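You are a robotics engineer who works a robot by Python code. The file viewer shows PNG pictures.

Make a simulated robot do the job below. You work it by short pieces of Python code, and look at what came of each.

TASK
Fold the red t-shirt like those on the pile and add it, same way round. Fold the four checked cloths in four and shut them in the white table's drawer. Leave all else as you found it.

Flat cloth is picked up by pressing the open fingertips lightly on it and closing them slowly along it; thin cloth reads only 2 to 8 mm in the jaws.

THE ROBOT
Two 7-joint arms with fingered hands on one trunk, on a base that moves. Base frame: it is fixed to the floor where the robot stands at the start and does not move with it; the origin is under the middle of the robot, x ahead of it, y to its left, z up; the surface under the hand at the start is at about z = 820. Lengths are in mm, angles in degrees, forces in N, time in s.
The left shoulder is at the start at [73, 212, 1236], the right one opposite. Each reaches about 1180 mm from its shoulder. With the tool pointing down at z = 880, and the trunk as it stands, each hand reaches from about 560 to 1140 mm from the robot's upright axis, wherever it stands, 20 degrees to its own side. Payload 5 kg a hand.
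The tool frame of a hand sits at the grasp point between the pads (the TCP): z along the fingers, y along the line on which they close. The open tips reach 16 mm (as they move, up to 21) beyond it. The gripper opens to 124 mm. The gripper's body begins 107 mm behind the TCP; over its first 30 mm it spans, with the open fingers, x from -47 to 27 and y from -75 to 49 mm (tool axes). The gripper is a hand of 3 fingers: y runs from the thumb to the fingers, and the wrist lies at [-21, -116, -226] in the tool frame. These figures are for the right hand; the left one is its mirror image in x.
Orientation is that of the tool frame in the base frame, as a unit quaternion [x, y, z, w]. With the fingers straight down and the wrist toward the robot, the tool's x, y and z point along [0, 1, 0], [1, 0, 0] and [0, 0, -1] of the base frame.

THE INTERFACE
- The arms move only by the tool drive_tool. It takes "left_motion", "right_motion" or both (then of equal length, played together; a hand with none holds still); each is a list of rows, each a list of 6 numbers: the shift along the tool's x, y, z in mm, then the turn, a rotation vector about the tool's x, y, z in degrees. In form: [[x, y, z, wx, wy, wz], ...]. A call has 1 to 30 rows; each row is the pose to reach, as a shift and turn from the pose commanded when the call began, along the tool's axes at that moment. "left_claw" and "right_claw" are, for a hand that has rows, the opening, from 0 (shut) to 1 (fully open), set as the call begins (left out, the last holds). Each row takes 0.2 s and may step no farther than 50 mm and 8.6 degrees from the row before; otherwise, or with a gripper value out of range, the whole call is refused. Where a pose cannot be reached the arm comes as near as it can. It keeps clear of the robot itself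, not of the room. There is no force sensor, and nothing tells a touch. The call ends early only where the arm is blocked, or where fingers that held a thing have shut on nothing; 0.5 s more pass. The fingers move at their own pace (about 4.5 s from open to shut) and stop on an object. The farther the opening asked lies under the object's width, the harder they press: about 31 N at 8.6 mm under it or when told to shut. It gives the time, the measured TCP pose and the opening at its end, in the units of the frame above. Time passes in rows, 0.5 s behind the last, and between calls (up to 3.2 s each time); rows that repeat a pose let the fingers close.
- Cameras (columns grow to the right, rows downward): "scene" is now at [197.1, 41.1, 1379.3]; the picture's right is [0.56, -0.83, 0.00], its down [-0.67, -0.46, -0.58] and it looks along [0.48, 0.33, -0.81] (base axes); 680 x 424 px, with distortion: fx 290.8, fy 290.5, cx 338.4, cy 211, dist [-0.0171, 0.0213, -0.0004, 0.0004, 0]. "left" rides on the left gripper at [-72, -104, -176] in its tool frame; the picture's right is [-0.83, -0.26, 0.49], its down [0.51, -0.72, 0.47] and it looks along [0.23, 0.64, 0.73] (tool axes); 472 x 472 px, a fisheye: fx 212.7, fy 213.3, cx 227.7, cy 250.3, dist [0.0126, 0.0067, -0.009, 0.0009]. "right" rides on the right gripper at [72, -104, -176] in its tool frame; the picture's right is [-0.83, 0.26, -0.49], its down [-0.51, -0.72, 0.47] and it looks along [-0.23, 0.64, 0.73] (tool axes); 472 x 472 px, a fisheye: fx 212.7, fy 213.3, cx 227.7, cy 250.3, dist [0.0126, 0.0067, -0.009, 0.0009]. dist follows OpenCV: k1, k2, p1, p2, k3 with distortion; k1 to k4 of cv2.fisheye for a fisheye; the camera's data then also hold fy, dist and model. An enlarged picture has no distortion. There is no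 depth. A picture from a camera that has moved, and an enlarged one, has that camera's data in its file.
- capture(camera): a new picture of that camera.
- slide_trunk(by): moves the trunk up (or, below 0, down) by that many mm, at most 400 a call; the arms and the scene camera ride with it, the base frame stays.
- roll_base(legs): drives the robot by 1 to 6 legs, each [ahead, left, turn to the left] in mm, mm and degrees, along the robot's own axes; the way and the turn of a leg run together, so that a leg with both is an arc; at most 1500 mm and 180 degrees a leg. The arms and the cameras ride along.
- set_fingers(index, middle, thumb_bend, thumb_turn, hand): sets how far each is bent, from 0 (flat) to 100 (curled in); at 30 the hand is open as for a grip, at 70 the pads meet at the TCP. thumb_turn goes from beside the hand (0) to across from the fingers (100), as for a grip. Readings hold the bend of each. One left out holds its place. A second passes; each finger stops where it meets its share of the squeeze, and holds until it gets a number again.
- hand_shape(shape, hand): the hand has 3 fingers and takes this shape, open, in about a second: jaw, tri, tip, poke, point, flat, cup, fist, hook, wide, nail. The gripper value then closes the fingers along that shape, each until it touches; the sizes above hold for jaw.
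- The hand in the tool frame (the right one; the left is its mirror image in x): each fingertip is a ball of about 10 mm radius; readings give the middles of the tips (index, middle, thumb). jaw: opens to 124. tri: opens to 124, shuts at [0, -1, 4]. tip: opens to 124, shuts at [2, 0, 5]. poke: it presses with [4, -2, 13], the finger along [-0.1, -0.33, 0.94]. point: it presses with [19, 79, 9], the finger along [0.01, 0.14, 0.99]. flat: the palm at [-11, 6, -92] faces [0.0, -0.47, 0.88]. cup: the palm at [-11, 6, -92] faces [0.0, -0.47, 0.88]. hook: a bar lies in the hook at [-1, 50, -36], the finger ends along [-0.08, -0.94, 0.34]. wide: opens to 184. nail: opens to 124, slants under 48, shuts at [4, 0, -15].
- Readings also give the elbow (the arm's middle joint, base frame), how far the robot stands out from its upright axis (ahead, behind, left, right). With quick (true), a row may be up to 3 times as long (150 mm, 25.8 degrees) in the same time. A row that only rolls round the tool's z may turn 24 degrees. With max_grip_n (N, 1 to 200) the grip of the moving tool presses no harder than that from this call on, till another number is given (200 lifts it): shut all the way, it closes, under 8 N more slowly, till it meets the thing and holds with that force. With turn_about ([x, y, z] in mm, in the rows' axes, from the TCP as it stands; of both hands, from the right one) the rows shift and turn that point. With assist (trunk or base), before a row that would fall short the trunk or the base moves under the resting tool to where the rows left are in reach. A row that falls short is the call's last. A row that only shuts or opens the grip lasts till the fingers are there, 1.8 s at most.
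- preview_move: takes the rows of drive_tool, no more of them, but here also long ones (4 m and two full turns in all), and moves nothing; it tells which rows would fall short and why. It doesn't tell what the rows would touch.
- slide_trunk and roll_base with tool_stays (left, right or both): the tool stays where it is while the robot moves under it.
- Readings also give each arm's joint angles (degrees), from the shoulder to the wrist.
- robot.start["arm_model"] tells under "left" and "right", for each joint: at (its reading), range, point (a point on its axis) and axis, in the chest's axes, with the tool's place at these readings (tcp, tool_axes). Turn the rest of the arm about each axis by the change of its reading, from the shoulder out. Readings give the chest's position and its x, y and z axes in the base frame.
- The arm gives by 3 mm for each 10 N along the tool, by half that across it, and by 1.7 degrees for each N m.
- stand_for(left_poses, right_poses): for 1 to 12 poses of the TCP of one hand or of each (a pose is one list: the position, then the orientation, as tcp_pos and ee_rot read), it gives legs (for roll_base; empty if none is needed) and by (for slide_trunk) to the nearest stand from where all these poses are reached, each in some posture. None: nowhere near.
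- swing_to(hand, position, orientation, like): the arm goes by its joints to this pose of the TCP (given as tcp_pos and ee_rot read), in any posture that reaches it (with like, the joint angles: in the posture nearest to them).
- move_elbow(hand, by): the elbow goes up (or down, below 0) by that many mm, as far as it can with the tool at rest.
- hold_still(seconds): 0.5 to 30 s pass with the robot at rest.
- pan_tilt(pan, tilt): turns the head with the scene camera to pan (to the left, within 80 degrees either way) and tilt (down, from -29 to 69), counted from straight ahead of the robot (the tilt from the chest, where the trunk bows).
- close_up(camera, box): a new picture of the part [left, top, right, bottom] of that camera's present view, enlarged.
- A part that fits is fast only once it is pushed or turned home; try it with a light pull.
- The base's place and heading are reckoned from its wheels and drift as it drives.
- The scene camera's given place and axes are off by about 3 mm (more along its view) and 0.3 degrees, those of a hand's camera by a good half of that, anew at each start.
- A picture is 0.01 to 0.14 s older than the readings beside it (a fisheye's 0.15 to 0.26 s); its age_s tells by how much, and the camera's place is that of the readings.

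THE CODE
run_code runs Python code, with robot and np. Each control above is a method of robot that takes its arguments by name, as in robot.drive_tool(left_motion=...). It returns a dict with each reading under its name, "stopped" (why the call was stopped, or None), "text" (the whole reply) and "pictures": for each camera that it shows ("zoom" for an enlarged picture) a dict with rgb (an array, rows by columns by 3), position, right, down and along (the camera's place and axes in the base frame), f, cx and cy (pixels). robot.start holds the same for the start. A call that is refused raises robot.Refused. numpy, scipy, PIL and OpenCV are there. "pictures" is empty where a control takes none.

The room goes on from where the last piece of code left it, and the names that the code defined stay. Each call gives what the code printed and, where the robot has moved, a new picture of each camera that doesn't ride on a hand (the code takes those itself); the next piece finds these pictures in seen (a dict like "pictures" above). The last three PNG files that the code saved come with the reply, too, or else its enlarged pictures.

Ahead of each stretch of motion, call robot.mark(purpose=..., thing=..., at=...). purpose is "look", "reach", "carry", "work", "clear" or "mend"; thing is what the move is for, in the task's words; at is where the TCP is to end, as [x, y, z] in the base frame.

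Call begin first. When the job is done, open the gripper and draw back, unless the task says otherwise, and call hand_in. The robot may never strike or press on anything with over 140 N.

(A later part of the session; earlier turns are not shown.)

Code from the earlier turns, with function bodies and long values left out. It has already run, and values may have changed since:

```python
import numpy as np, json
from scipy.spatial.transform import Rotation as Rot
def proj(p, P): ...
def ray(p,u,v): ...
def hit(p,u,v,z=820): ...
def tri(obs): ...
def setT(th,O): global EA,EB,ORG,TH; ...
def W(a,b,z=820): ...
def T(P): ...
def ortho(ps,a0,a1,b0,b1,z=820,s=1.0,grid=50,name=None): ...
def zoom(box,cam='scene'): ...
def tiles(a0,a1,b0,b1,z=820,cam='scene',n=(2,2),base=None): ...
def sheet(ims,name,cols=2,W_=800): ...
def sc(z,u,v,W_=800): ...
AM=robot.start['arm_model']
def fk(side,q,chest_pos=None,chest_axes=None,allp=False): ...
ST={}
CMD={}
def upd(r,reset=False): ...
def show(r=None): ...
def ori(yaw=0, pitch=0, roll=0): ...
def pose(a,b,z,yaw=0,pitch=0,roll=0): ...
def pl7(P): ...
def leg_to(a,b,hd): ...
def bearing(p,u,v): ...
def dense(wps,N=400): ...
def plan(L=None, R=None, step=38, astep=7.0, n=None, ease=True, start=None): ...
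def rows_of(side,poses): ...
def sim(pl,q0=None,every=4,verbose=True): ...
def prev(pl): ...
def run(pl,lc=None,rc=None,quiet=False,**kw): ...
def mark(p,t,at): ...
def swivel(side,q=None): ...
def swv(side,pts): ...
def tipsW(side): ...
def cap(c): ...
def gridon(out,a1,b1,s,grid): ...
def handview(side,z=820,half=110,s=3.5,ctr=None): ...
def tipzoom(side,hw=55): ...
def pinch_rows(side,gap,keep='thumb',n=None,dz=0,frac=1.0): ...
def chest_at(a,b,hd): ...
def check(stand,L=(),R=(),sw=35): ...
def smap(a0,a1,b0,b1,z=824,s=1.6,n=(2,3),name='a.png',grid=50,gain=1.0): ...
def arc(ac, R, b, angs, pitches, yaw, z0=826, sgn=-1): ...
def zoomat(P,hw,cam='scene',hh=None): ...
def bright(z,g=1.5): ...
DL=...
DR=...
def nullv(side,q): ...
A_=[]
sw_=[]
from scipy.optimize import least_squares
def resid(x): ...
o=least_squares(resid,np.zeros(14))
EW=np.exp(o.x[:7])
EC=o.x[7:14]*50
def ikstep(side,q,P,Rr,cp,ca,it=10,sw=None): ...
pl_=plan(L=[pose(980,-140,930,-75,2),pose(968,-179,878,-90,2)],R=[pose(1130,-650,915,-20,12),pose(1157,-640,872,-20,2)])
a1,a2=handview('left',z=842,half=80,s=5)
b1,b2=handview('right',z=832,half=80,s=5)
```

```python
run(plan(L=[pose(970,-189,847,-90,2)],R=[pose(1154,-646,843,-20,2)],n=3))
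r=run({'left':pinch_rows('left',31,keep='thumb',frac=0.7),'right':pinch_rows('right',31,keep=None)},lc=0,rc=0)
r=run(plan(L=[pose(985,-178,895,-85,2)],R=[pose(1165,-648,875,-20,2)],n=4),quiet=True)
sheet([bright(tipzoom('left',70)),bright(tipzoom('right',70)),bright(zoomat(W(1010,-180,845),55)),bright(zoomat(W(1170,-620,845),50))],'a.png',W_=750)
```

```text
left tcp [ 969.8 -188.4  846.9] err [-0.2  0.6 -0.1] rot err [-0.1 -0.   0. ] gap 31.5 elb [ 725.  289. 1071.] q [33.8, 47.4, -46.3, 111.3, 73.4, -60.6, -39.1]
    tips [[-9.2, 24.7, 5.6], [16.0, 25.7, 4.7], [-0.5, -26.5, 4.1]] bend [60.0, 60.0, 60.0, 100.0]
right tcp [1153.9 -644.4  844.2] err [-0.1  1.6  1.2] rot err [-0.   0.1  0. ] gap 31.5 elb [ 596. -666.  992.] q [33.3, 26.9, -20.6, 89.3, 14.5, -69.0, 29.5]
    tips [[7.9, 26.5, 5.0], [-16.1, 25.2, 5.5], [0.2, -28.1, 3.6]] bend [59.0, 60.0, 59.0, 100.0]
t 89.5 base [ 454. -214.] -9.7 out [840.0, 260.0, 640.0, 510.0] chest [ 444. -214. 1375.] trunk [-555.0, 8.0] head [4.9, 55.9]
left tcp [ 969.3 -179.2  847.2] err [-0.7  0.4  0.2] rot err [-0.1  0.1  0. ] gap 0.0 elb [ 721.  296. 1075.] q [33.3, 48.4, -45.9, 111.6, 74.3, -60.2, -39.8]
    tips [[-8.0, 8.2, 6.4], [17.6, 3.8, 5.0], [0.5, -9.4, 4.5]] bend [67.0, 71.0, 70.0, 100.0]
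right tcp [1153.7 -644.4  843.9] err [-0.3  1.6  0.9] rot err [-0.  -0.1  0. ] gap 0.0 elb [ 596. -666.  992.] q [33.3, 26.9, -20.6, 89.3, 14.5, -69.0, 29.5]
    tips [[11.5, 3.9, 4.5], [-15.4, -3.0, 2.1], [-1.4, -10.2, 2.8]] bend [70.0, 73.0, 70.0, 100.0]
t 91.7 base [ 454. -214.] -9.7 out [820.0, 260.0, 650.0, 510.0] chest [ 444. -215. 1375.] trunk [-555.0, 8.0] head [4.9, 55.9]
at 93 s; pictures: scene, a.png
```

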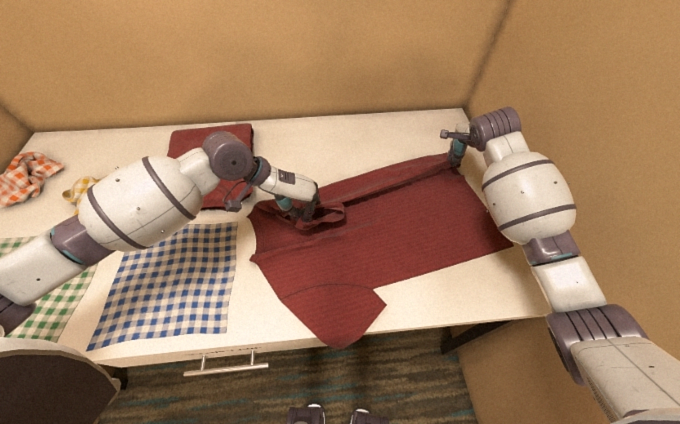

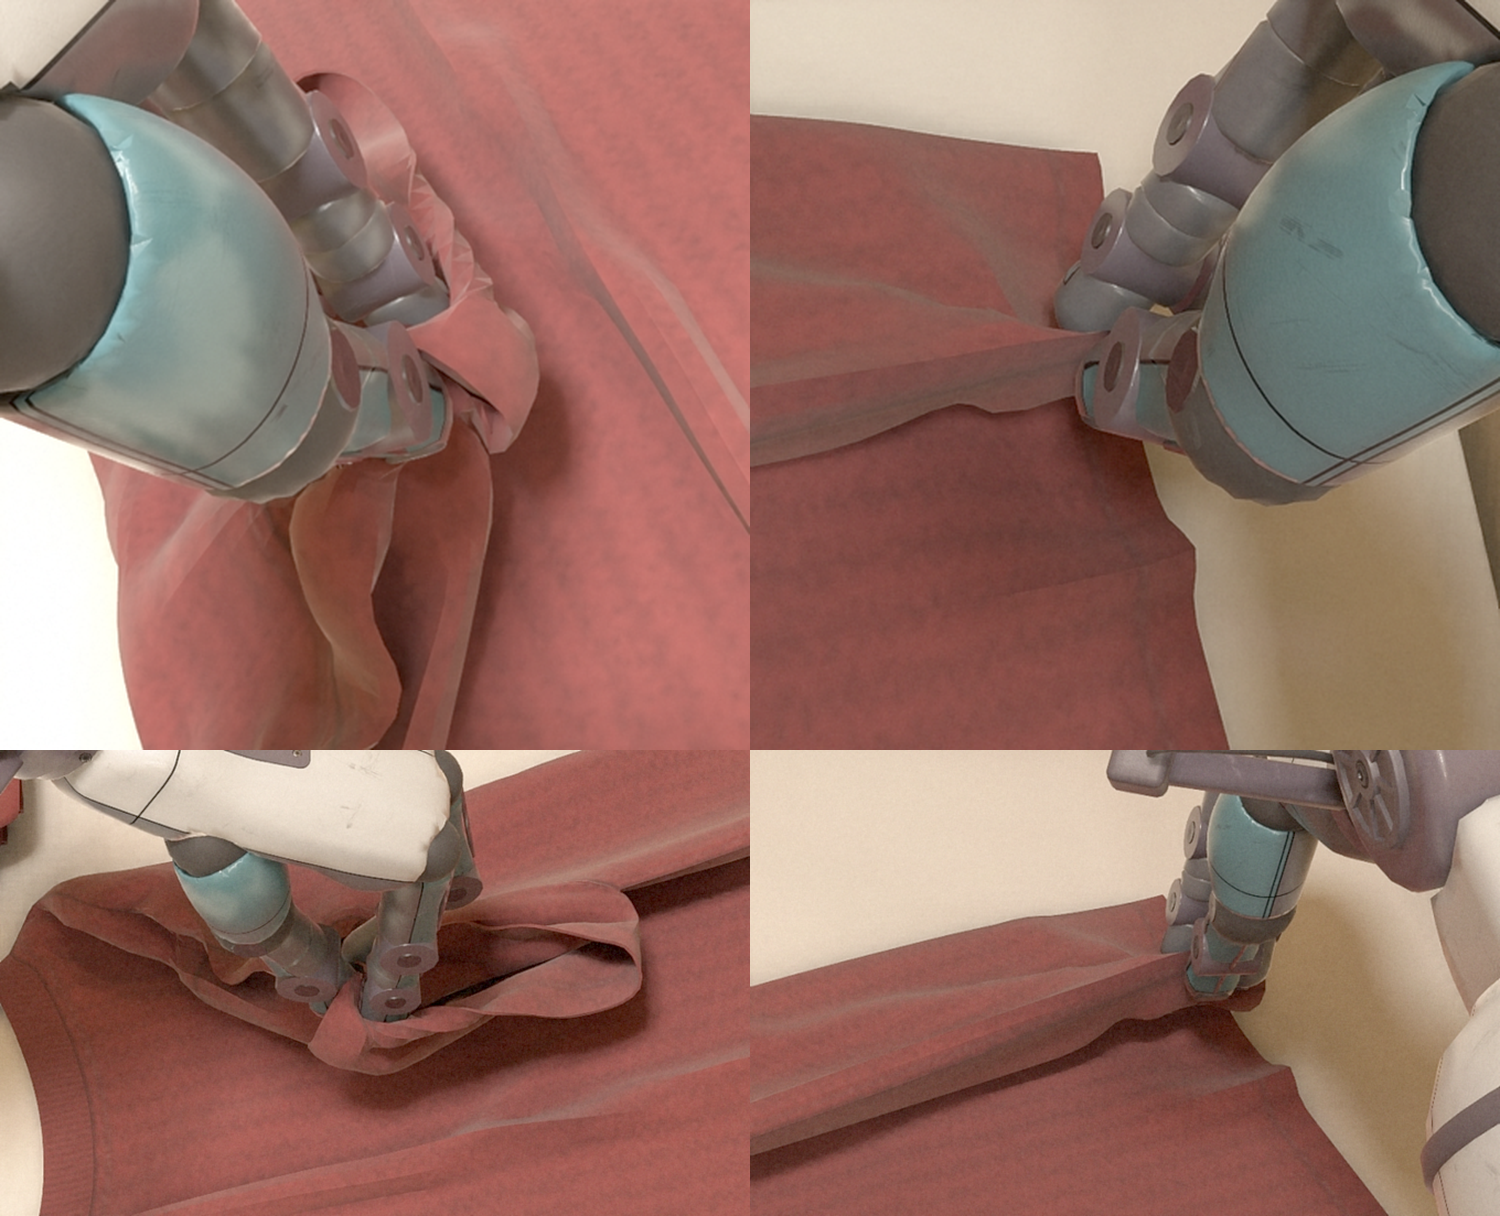

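```python
mark('mend','red t-shirt',pose(1380,-185,855))
pl_=plan(L=[pose(1075,-165,975,-70,2),pose(1195,-160,955,-55,2),pose(1290,-163,890,-40,2),pose(1375,-183,858,-30,2)],
         R=[pose(1232,-640,912,-20,2),pose(1292,-642,895,-20,2),pose(1323,-658,868,-20,2),pose(1338,-686,850,-20,2)],step=28)
sim(pl_,every=7); prev(pl_)
r=run(pl_)
ps=smap(640,1480,-820,60,z=826,s=1.5,gain=1.4)
sheet([bright(tipzoom('left',110)),bright(tipzoom('right',110))],'b.png',W_=750)
```

```text
left 6 tcp [1043. -168.  965.] elb [ 756.  293. 1101.] wr [1032.  -43. 1186.] q [ 40.  49. -39. 114.  72. -67. -21.] e 0.0
   left 13 tcp [1203. -160.  952.] elb [ 806.  219. 1081.] wr [1148.  -48. 1173.] q [ 46.  38. -35.  95.  59. -67. -13.] e 0.0
   left 20 tcp [1328. -169.  873.] elb [ 847.  121. 1066.] wr [1240.  -80. 1094.] q [ 51.  26. -35.  71.  45. -58.  -6.] e 0.0
   left 25 tcp [1375. -183.  858.] elb [ 871.   71. 1077.] wr [1279. -103. 1079.] q [ 55.  20. -33.  59.  40. -55.  -5.] e 0.0
   right 6 tcp [1211. -641.  907.] elb [ 659. -671. 1031.] wr [1088. -619. 1129.] q [ 43.  26. -25.  84.  17. -72.  30.] e 0.0
   right 13 tcp [1295. -642.  893.] elb [ 732. -631. 1064.] wr [1172. -620. 1115.] q [ 52.  20. -26.  66.  16. -65.  26.] e 0.0
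   right 20 tcp [1331. -669.  859.] elb [ 766. -611. 1088.] wr [1208. -647. 1081.] q [ 57.  17. -25.  51.  16. -56.  21.] e 0.0
   right 25 tcp [1338. -686.  850.] elb [ 776. -608. 1099.] wr [1215. -664. 1071.] q [ 59.  16. -25.  45.  17. -53.  19.] e 0.0
preview: every row is in reach
left tcp [1374.7 -183.2  857.9] err [-0.3 -0.2 -0.1] rot err [ 0.1  0.2 -0.1] gap 0.0 elb [ 879.   90. 1096.] q [57.5, 23.1, -41.9, 59.1, 44.3, -52.3, -0.8]
    tips [[-8.0, 8.2, 6.4], [17.6, 3.8, 5.0], [1.8, -9.1, 4.8]] bend [67.0, 71.0, 70.0, 100.0]
right tcp [1337.8 -685.2  850.3] err [-0.2  0.8  0.3] rot err [-0.1  0.1 -0.1] gap 0.0 elb [ 775. -607. 1098.] q [58.6, 15.7, -24.0, 45.4, 16.6, -53.1, 18.5]
    tips [[9.8, 4.3, 4.7], [-14.1, -3.1, 3.3], [-1.9, -8.9, 3.4]] bend [70.0, 73.0, 71.0, 100.0]
t 99.6 base [ 454. -214.] -9.7 out [1000.0, 260.0, 470.0, 420.0] chest [ 444. -215. 1375.] trunk [-555.0, 8.0] head [4.9, 55.9]
at 100 s; pictures: scene, a.png, b.png
```

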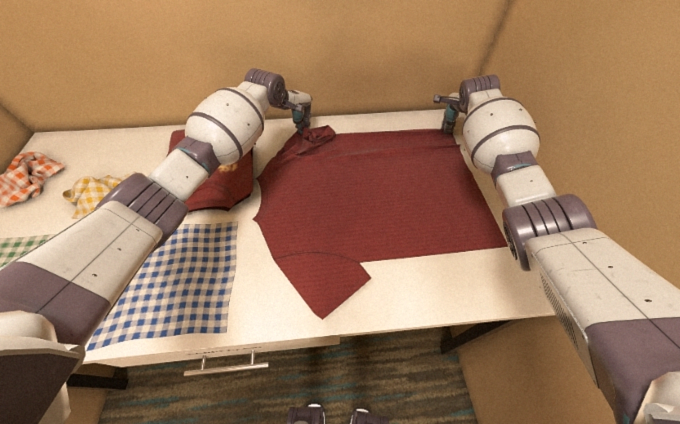

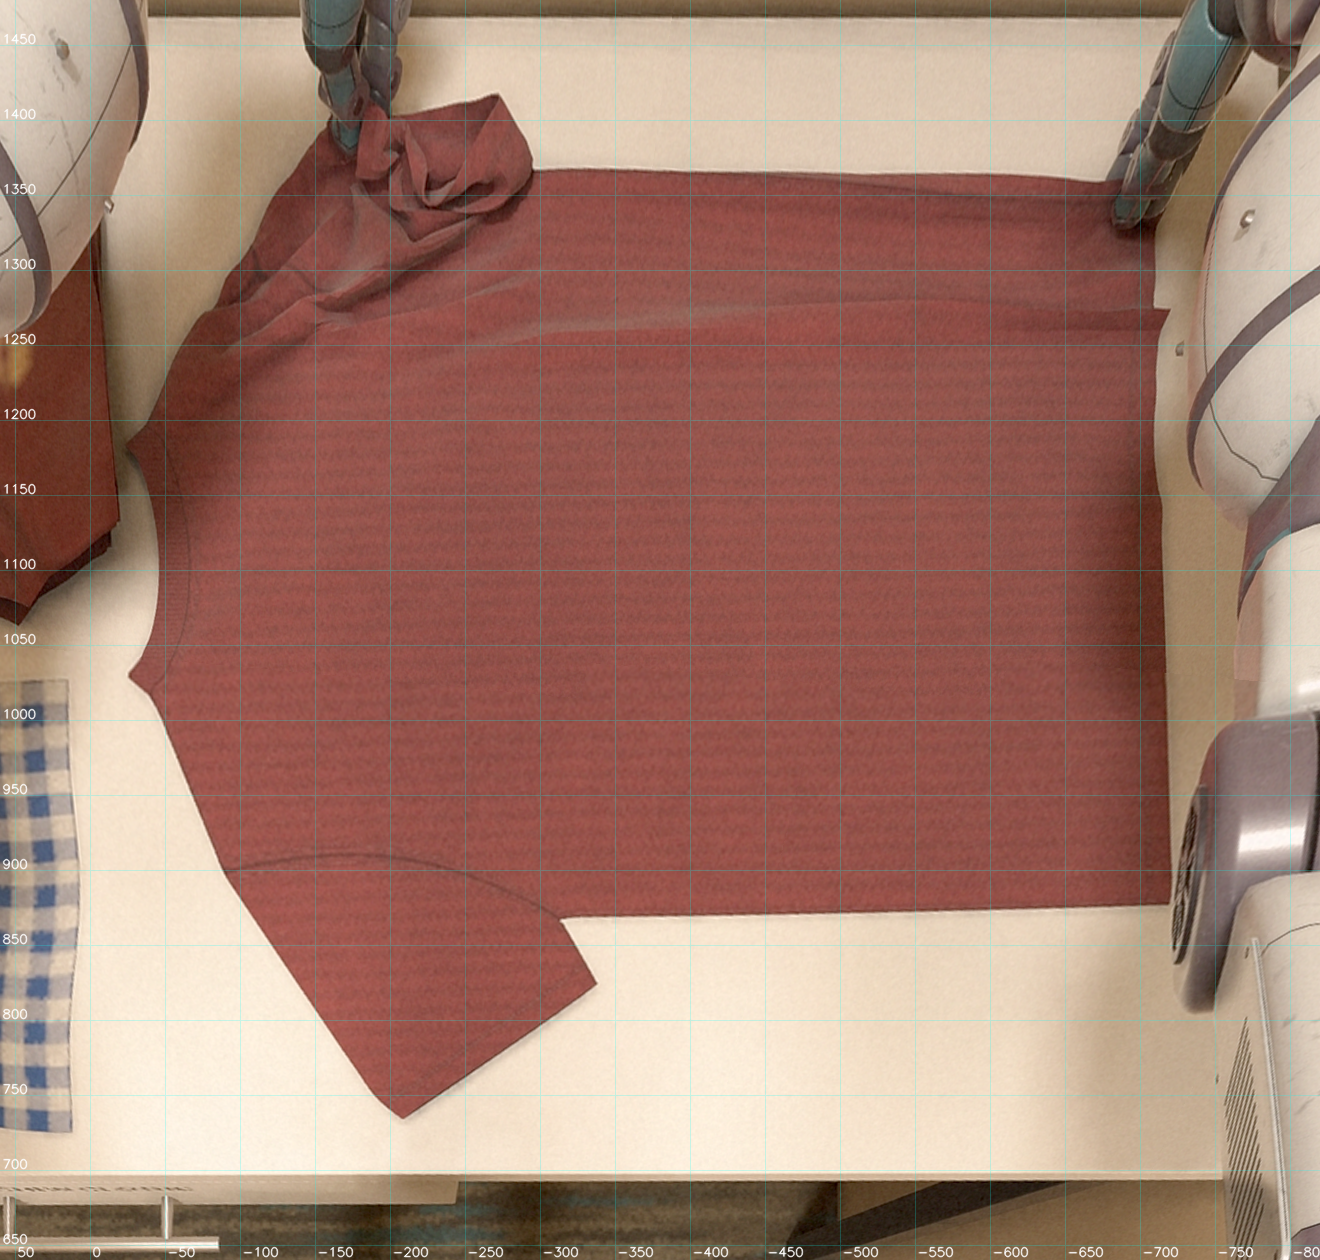

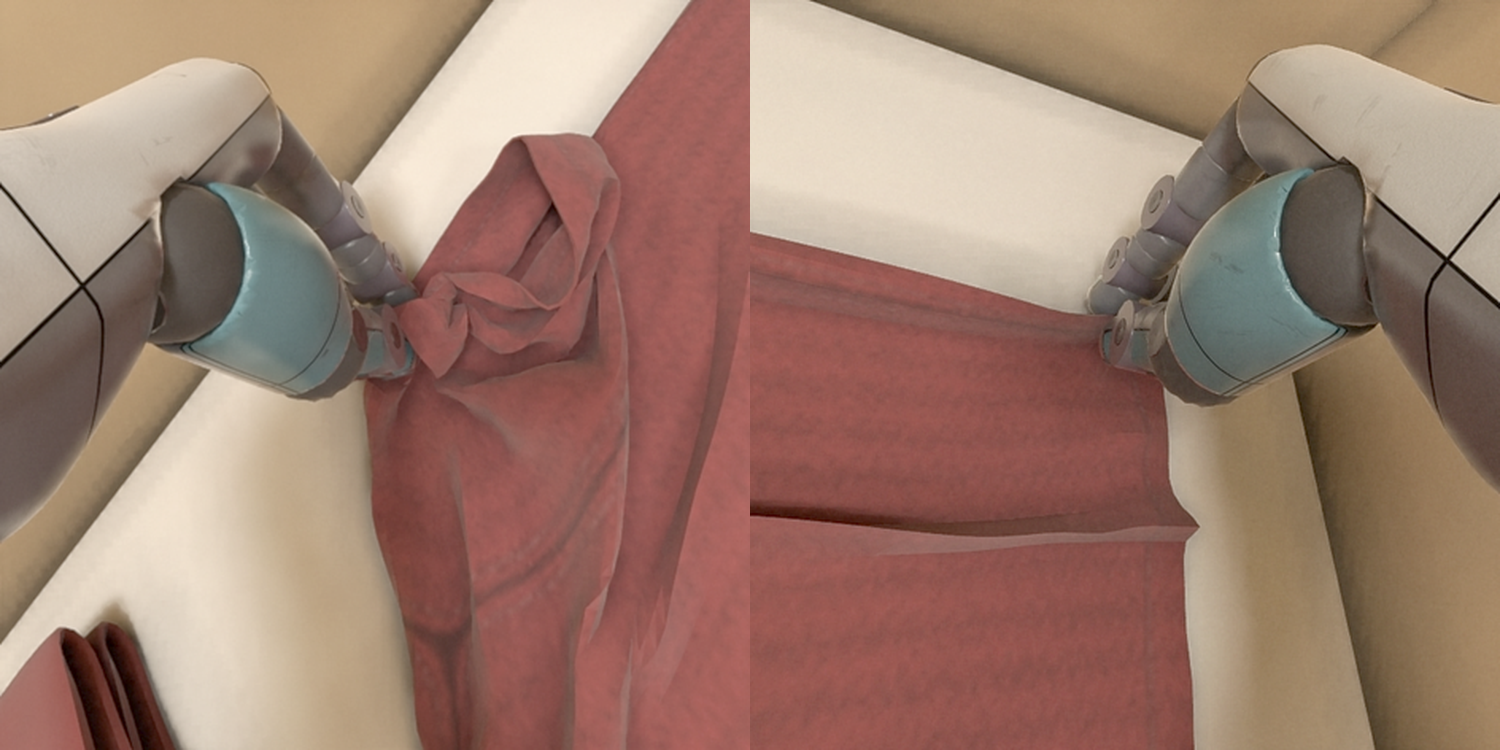

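```python
mark('mend','red t-shirt',pose(1340,-130,925))
Lr=[pose(1375,-183,857,-30,2)]*2+[pose(1375,-183,859,-30,2),pose(1375,-182,864,-30,2),pose(1374,-180,874,-30,2),pose(1371,-175,890,-30,2),pose(1364,-165,908,-30,2),pose(1352,-150,922,-30,2),pose(1340,-135,928,-30,2)]
r=run({'left':Lr},lc=0.33)
za=zoomat(W(1350,-190,835),48); zc=zoomat(W(1350,-200,835),75,'left')
sheet([bright(za),bright(zc)],'a.png')
```

```text
left tcp [1339.7 -134.9  928.1] err [-0.3  0.1  0.1] rot err [-0.1  0.2 -0.2] gap 42.6 elb [ 858.  160. 1102.] q [54.9, 31.5, -39.0, 74.5, 45.8, -60.3, 3.3]
    tips [[-8.4, 30.5, 5.0], [14.5, 28.9, 5.0], [0.0, -30.3, 2.9]] bend [57.0, 57.0, 56.0, 100.0]
right tcp [1337.8 -685.5  850.8] err [-0.2  0.5  0.8] rot err [-0.1 -0.  -0.2] gap 0.0 elb [ 775. -607. 1098.] q [58.6, 15.7, -24.0, 45.5, 16.6, -53.1, 18.5]
    tips [[9.8, 4.3, 4.7], [-14.1, -3.1, 3.3], [-1.9, -8.9, 3.4]] bend [70.0, 73.0, 71.0, 100.0]
t 102.6 base [ 454. -214.] -9.7 out [1000.0, 260.0, 540.0, 420.0] chest [ 444. -215. 1375.] trunk [-555.0, 8.0] head [4.9, 55.9]
at 103 s; pictures: scene, a.png
```

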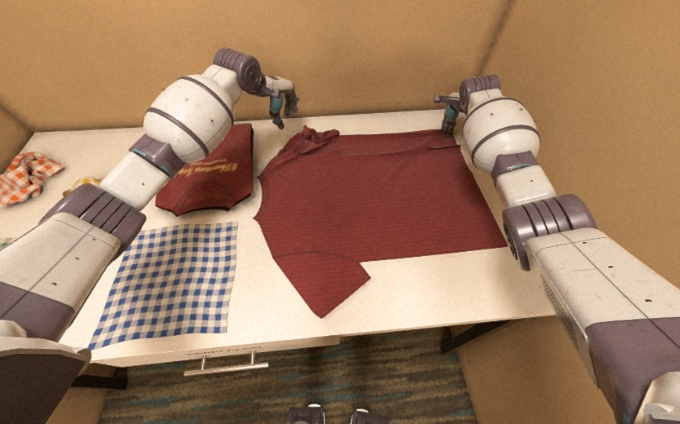

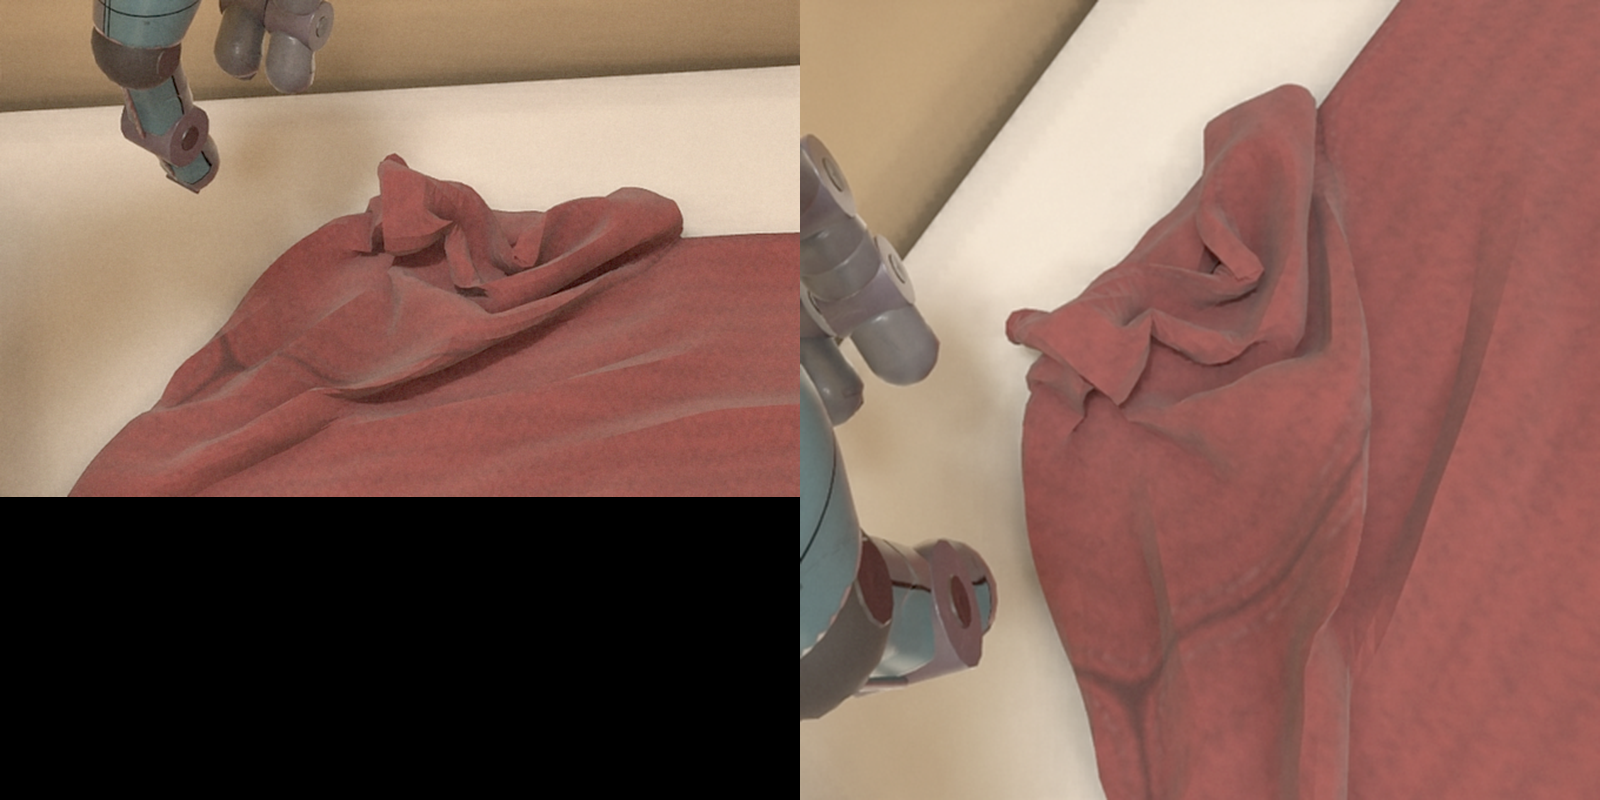

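```python
for n,o_ in dict(peak=[sc(za,390,158),sc(zc,210,323)],triN=[sc(za,388,253),sc(zc,320,402)],triR=[sc(za,450,222),sc(zc,352,313)],under=[sc(za,617,188),sc(zc,406,127)],sh=[sc(za,233,362),sc(zc,335,695)]).items():
    X,e=tri(o_); print(n,T(X).round(),np.round(e,1))
ze=zoomat(W(1385,-200,850),36,'left'); zf=zoomat(W(1385,-210,850),24)
sheet([bright(ze),bright(zf)],'a.png')
```

```text
peak [1390. -188.  852.] [0.1 0.1]
triN [1348. -186.  838.] [1. 1.]
triR [1349. -212.  851.] [0.8 0.8]
under [1380. -284.  839.] [1.5 1.5]
sh [1301. -120.  827.] [0.6 0.6]
at 103 s; pictures: a.png
```

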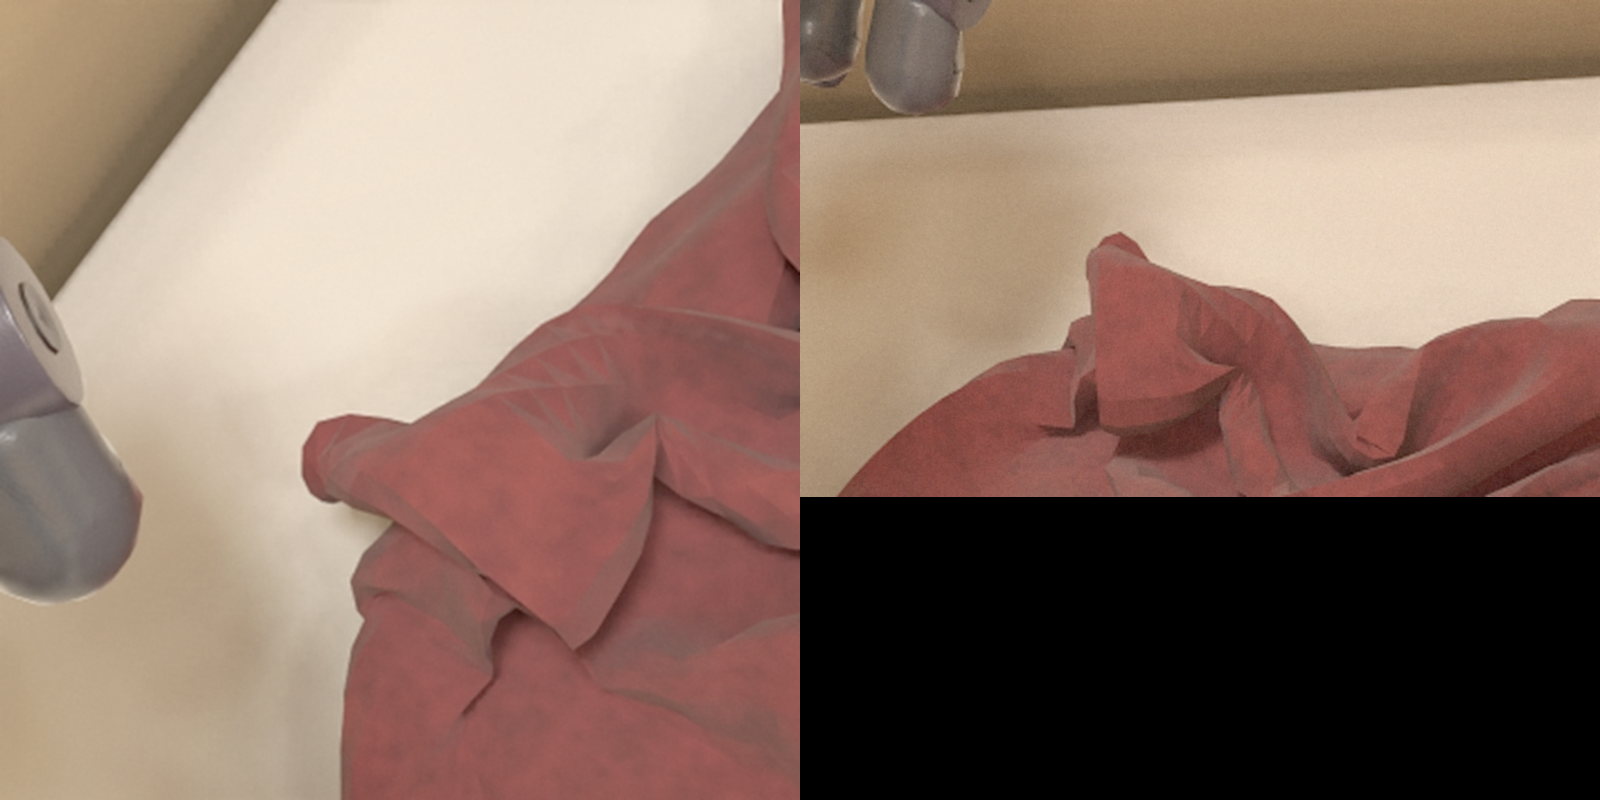

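```python
mark('mend','red t-shirt',pose(1384,-189,852))
pl_=plan(L=[pose(1380,-183,890,-48,2),pose(1384,-189,852,-52,2)],step=25); prev(pl_)
run(pl_,lc=0.24,quiet=True); z0_=tipzoom('left',55)
r=run({'left':pinch_rows('left',30,keep=None)},lc=0,quiet=True); z1_=tipzoom('left',55)
r=run(plan(L=[pose(1386,-189,900,-45,4)],n=4))
sheet([bright(z0_),bright(z1_),bright(tipzoom('left',75)),bright(zoomat(W(1370,-200,870),45))],'a.png',W_=700)
```

```text
preview: every row is in reach
left tcp [1385.5 -189.1  900.2] err [-0.5 -0.1  0.2] rot err [-0.1 -0.   0. ] gap 0.0 elb [ 898.   88. 1122.] q [61.4, 23.2, -40.8, 55.0, 60.1, -54.2, -24.0]
    tips [[-8.4, 5.9, 6.5], [15.3, -3.2, 2.1], [0.7, -10.8, 3.7]] bend [68.0, 73.0, 70.0, 100.0]
right tcp [1337.8 -685.3  850.8] err [-0.2  0.7  0.8] rot err [-0.1 -0.  -0.2] gap 0.0 elb [ 775. -607. 1098.] q [58.6, 15.7, -24.0, 45.4, 16.6, -53.0, 18.5]
    tips [[9.8, 4.3, 4.7], [-14.1, -3.1, 3.3], [-1.9, -8.9, 3.4]] bend [70.0, 73.0, 71.0, 100.0]
t 109.5 base [ 454. -214.] -9.7 out [1000.0, 260.0, 470.0, 420.0] chest [ 443. -214. 1375.] trunk [-555.0, 8.0] head [4.9, 55.9]
at 110 s; pictures: scene, a.png
```

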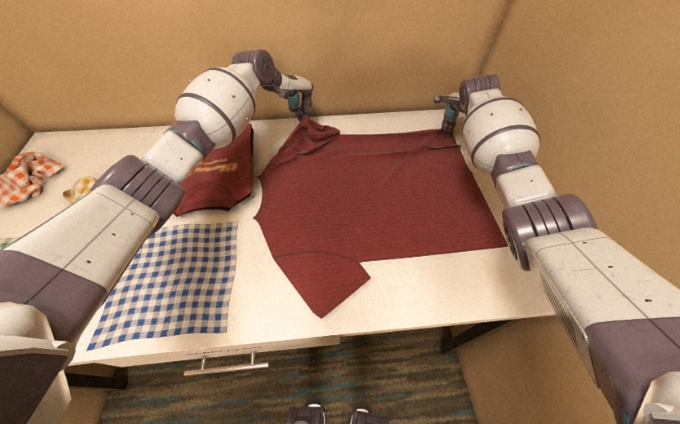

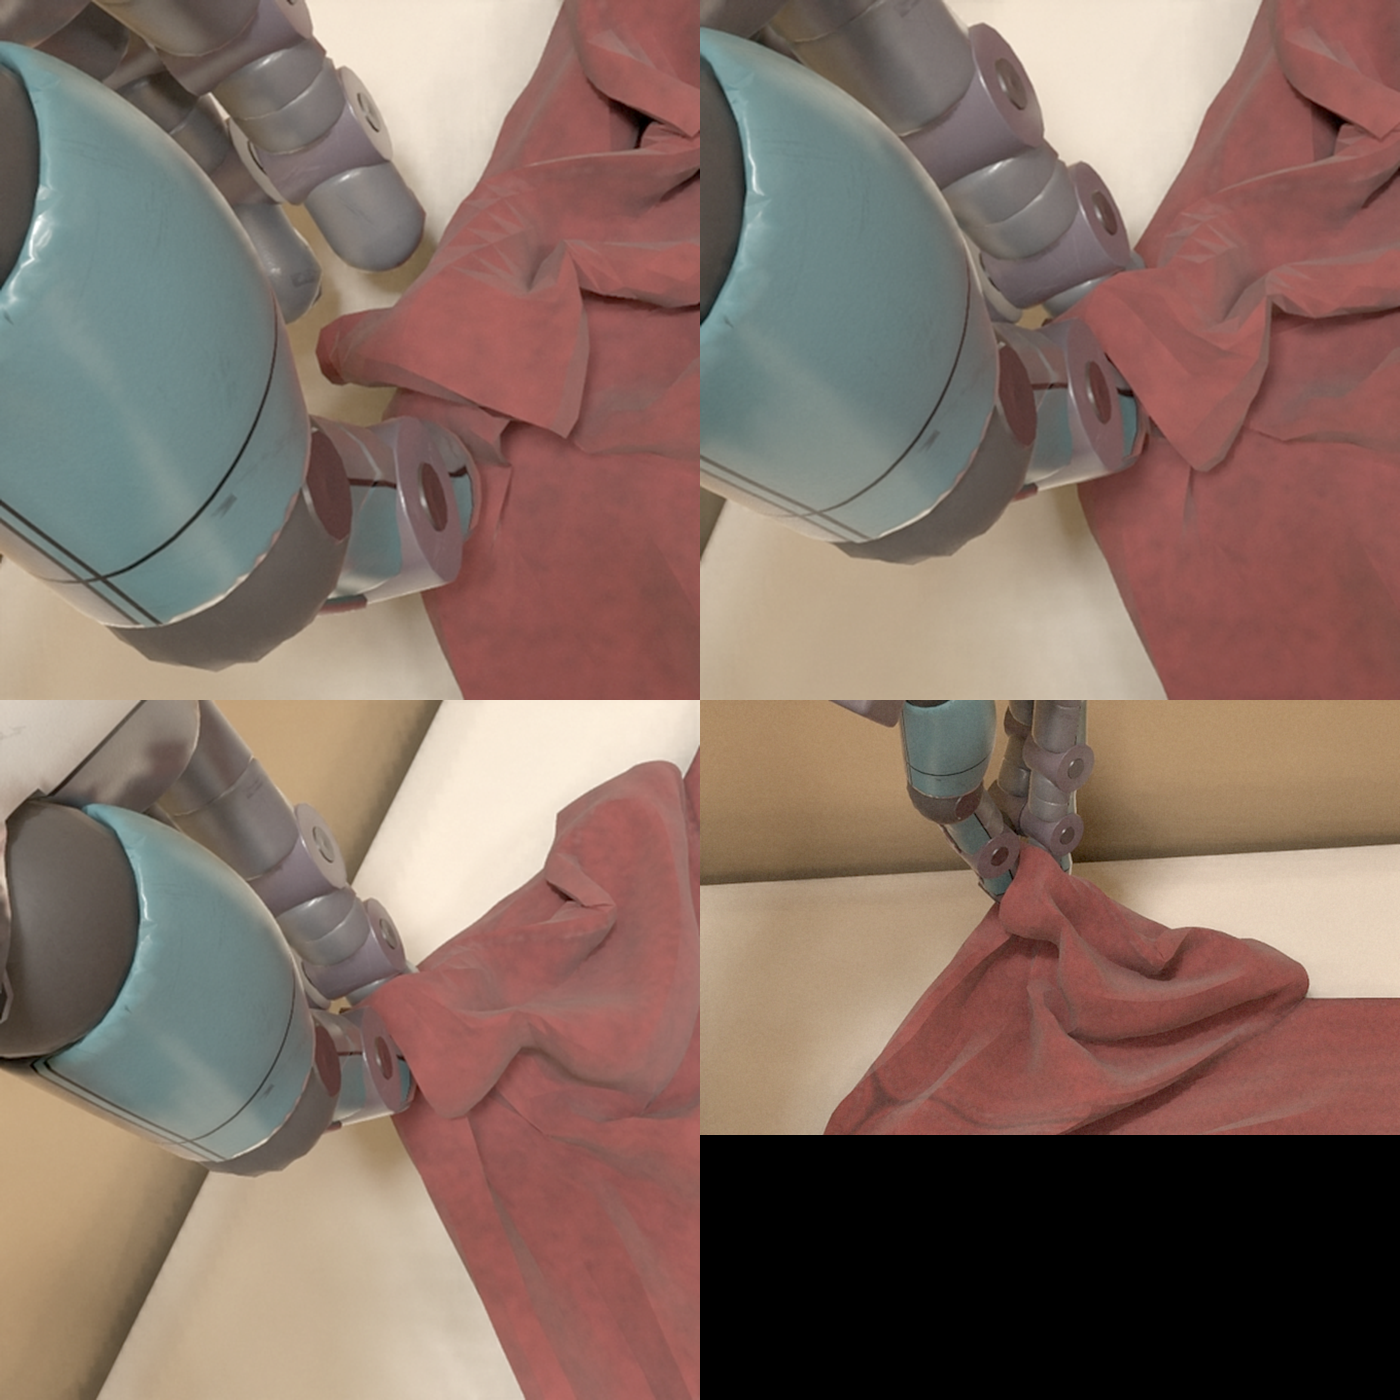

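```python
r=run(plan(L=[pose(1365,-189,975,-30,10)],R=[pose(1332,-686,880,-18,8)],n=5))
sheet([bright(tipzoom('left',75)),bright(zoomat(W(1350,-200,925),50)),bright(zoomat(W(1350,-200,925),45,'right'))],'a.png',W_=750)
```

```text
left tcp [1365.1 -189.3  975.1] err [ 0.1 -0.3  0.1] rot err [ 0.1 -0.   0. ] gap 0.0 elb [ 871.  135. 1104.] q [56.6, 28.4, -38.4, 75.4, 42.5, -56.0, 5.9]
    tips [[-8.4, 5.9, 6.5], [15.3, -3.2, 2.1], [2.3, -11.4, 4.4]] bend [67.0, 73.0, 70.0, 100.0]
right tcp [1331.7 -685.7  880.8] err [-0.3  0.3  0.8] rot err [0.1 0.2 0.3] gap 0.0 elb [ 744. -625. 1074.] q [54.1, 18.6, -23.3, 56.3, 15.5, -52.8, 19.9]
    tips [[9.8, 4.3, 4.7], [-14.1, -3.1, 3.3], [-1.9, -8.9, 3.4]] bend [70.0, 73.0, 71.0, 100.0]
t 111.1 base [ 454. -214.] -9.7 out [990.0, 260.0, 510.0, 440.0] chest [ 444. -215. 1375.] trunk [-555.0, 8.0] head [4.9, 55.9]
at 111 s; pictures: scene, a.png
```

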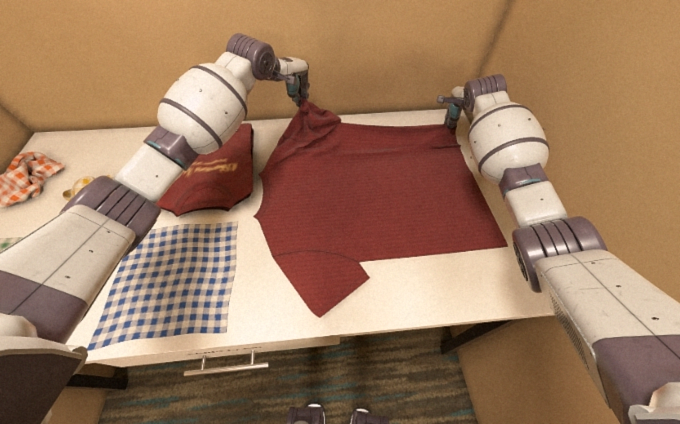

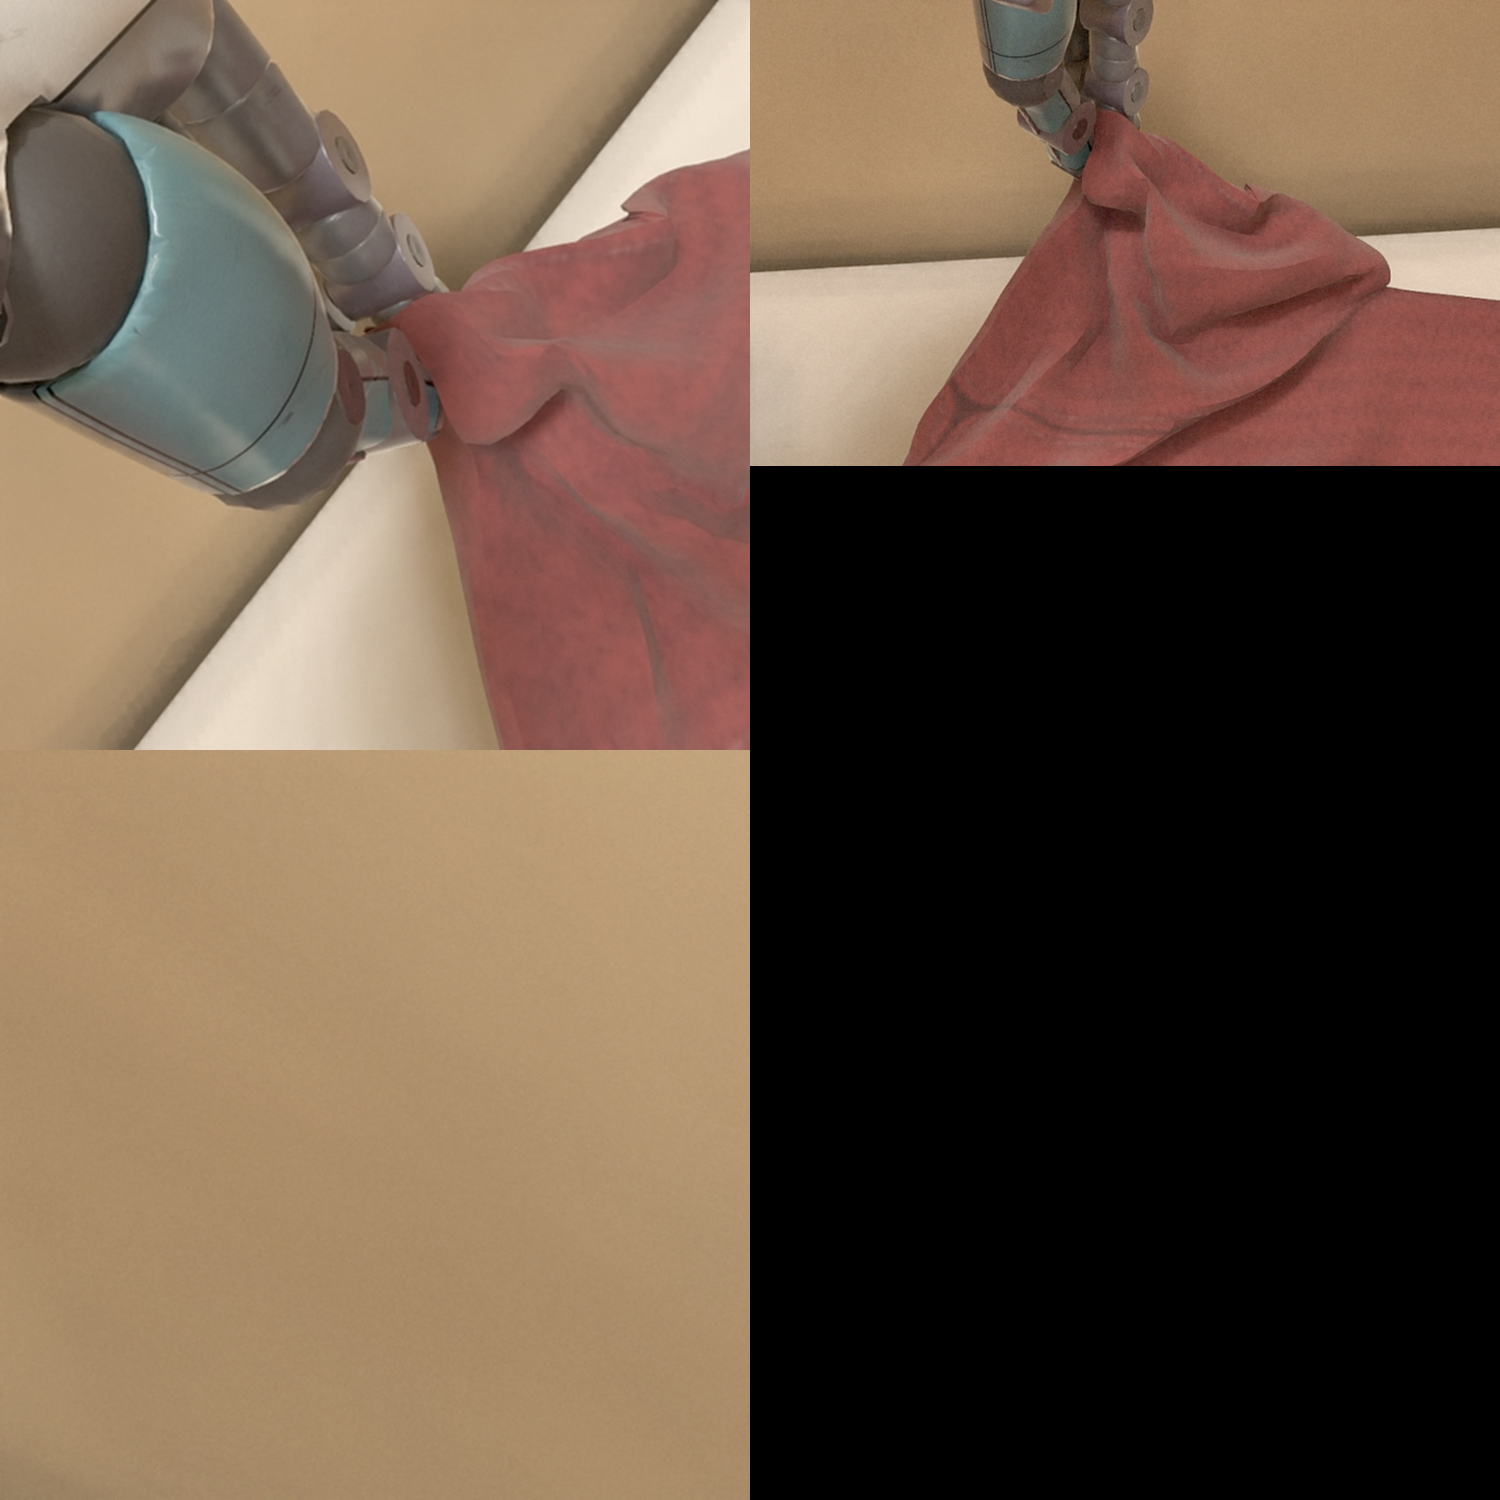

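```python
mark('work','red t-shirt',pose(1078,-180,852))
angs=[68,90,115,140]; ps_=[14,19,25,30]
pl_=plan(L=[pose(1250-(-1)*172*np.cos(np.radians(t)),-183,826+172*np.sin(np.radians(t)),y,p) for t,p,y in zip(angs,ps_,[-28,-26,-24,-22])]+[pose(1076,-180,854,-20,33)],
         R=arc(1265,92,-686,angs,ps_,-17)+[pose(1170,-686,848,-17,35)],step=25)
sim(pl_,every=6)
r=run(pl_)
ps=smap(800,1350,-820,30,z=828,s=1.8,gain=1.4,n=(2,3))
```

```text
left 5 tcp [1304. -183.  988.] elb [ 818.  165. 1058.] wr [1164.  -85. 1176.] q [ 46.  31. -32.  91.  34. -58.  13.] e 0.0
   left 11 tcp [1178. -183.  982.] elb [ 709.  222. 1007.] wr [1003.  -82. 1138.] q [ 28.  36. -28. 114.  16. -54.  29.] e 0.0
   left 17 tcp [1094. -182.  900.] elb [592. 228. 966.] wr [ 899.  -85. 1032.] q [ 11.  33. -27. 119.  -7. -43.  40.] e 0.0
   left 22 tcp [1076. -180.  854.] elb [553. 217. 953.] wr [877. -85. 980.] q [  6.  31. -26. 116. -15. -37.  44.] e 0.0
   right 5 tcp [1294. -686.  913.] elb [ 686. -663. 1045.] wr [1125. -657. 1102.] q [ 47.  25. -24.  73.  14. -53.  25.] e 0.0
   right 11 tcp [1226. -686.  909.] elb [ 592. -679.  999.] wr [1029. -648. 1065.] q [ 33.  29. -20.  88.   5. -46.  33.] e 0.0
   right 17 tcp [1181. -686.  868.] elb [ 524. -658.  964.] wr [ 965. -643.  996.] q [ 23.  27. -15.  92.  -6. -36.  38.] e 0.0
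   right 22 tcp [1170. -686.  848.] elb [ 507. -642.  951.] wr [ 949. -641.  966.] q [ 20.  25. -13.  91. -11. -31.  40.] e 0.0
left tcp [1075.6 -179.7  854. ] err [-0.4  0.3  0. ] rot err [ 0.1  0.  -0.2] gap 0.0 elb [548. 211. 948.] q [5.3, 29.9, -25.0, 116.3, -14.2, -36.9, 42.3]
    tips [[-8.4, 5.9, 6.5], [15.3, -3.2, 2.1], [2.3, -11.4, 4.4]] bend [67.0, 73.0, 70.0, 100.0]
right tcp [1169.6 -684.5  849.1] err [-0.4  1.5  1.1] rot err [ 0.  -0.   0.1] gap 0.0 elb [ 506. -629.  944.] q [19.4, 23.5, -11.1, 91.4, -9.4, -30.7, 36.4]
    tips [[9.8, 4.3, 4.7], [-14.1, -3.1, 3.3], [-1.7, -10.3, 3.1]] bend [70.0, 73.0, 71.0, 100.0]
t 117.1 base [ 454. -214.] -9.7 out [820.0, 260.0, 530.0, 480.0] chest [ 444. -215. 1375.] trunk [-555.0, 8.0] head [4.9, 55.9]
at 117 s; pictures: scene, a.png
```

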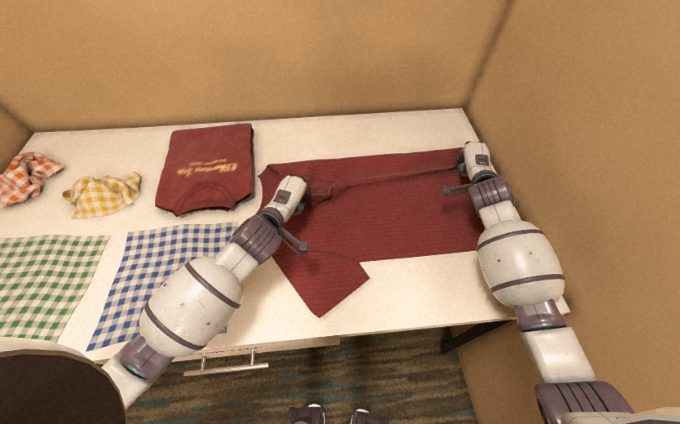

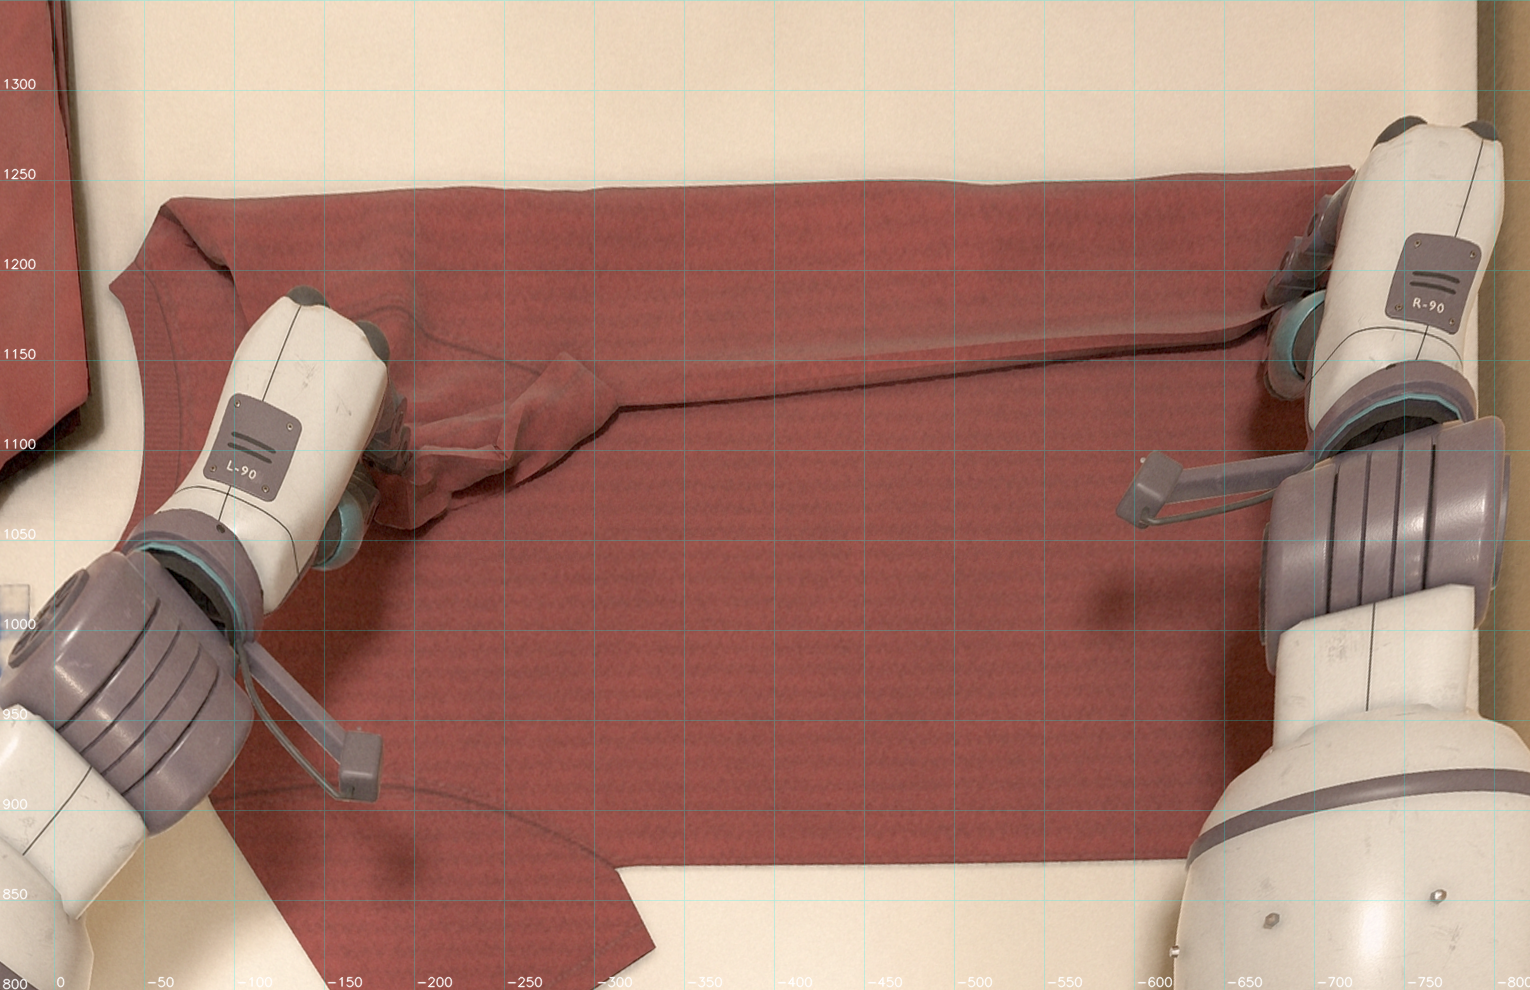

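```python
mark('clear','red t-shirt',pose(1010,-130,935))
def release(side,back,up=80,pitch_end=None,yaw=None,lat=(0,0)):
    p,Rr=CMD[side]; z=Rr.apply([0,0,1.]); h=-z.copy(); h[2]=0; nh=np.linalg.norm(h); h=h/nh if nh>0.05 else np.zeros(3)
    prof=[(0,2),(0.02,5),(0.06,8),(0.14,11),(0.26,15),(0.42,22),(0.6,0.42*up),(0.78,0.68*up),(0.92,0.9*up),(1,up)]
    return [(p+h*back*f+np.array([0,0,u])+(lat[0]*EA+lat[1]*EB)*f*f,Rr) for f,u in prof]
Lr=release('left',65,85,lat=(0,20)); Rr_=release('right',50,85,lat=(0,25))
sim({'left':Lr,'right':Rr_},every=20)
r=run({'left':Lr,'right':Rr_},lc=0.26,rc=0.26)
ps=smap(700,1350,-820,30,z=828,s=1.8,gain=1.4,n=(2,3))
za=zoomat(W(1120,-200,835),48); zc=zoomat(W(1120,-210,835),70,'left')
sheet([bright(za),bright(zc)],'b.png')
```

```text
left 9 tcp [1015. -138.  939.] elb [508. 264. 978.] wr [ 816.  -42. 1065.] q [ -2.  36. -18. 132.  -8. -44.  39.] e 0.0
   right 9 tcp [1122. -646.  933.] elb [ 473. -659.  954.] wr [ 902. -601. 1051.] q [ 16.  28. -13. 108.  -8. -44.  39.] e 0.0
left tcp [1014.4 -137.2  938.9] err [-0.5  0.5 -0.1] rot err [ 0.1  0.  -0.2] gap 32.7 elb [518. 278. 989.] q [-1.3, 38.2, -20.3, 132.0, -9.7, -44.7, 43.3]
    tips [[-9.4, 25.7, 4.9], [14.9, 26.2, 5.6], [0.0, -27.0, 2.9]] bend [60.0, 60.0, 59.0, 100.0]
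right tcp [1121.2 -644.4  934.5] err [-1.   2.   1.5] rot err [ 0.  -0.   0.1] gap 33.4 elb [ 472. -642.  946.] q [15.3, 26.0, -10.8, 108.2, -7.6, -43.6, 35.9]
    tips [[8.4, 25.6, 4.8], [-15.1, 26.3, 5.1], [-0.1, -27.3, 2.7]] bend [60.0, 60.0, 59.0, 100.0]
t 119.5 base [ 454. -214.] -9.7 out [780.0, 260.0, 590.0, 500.0] chest [ 443. -214. 1375.] trunk [-555.0, 8.0] head [4.9, 55.9]
at 120 s; pictures: scene, a.png, b.png
```

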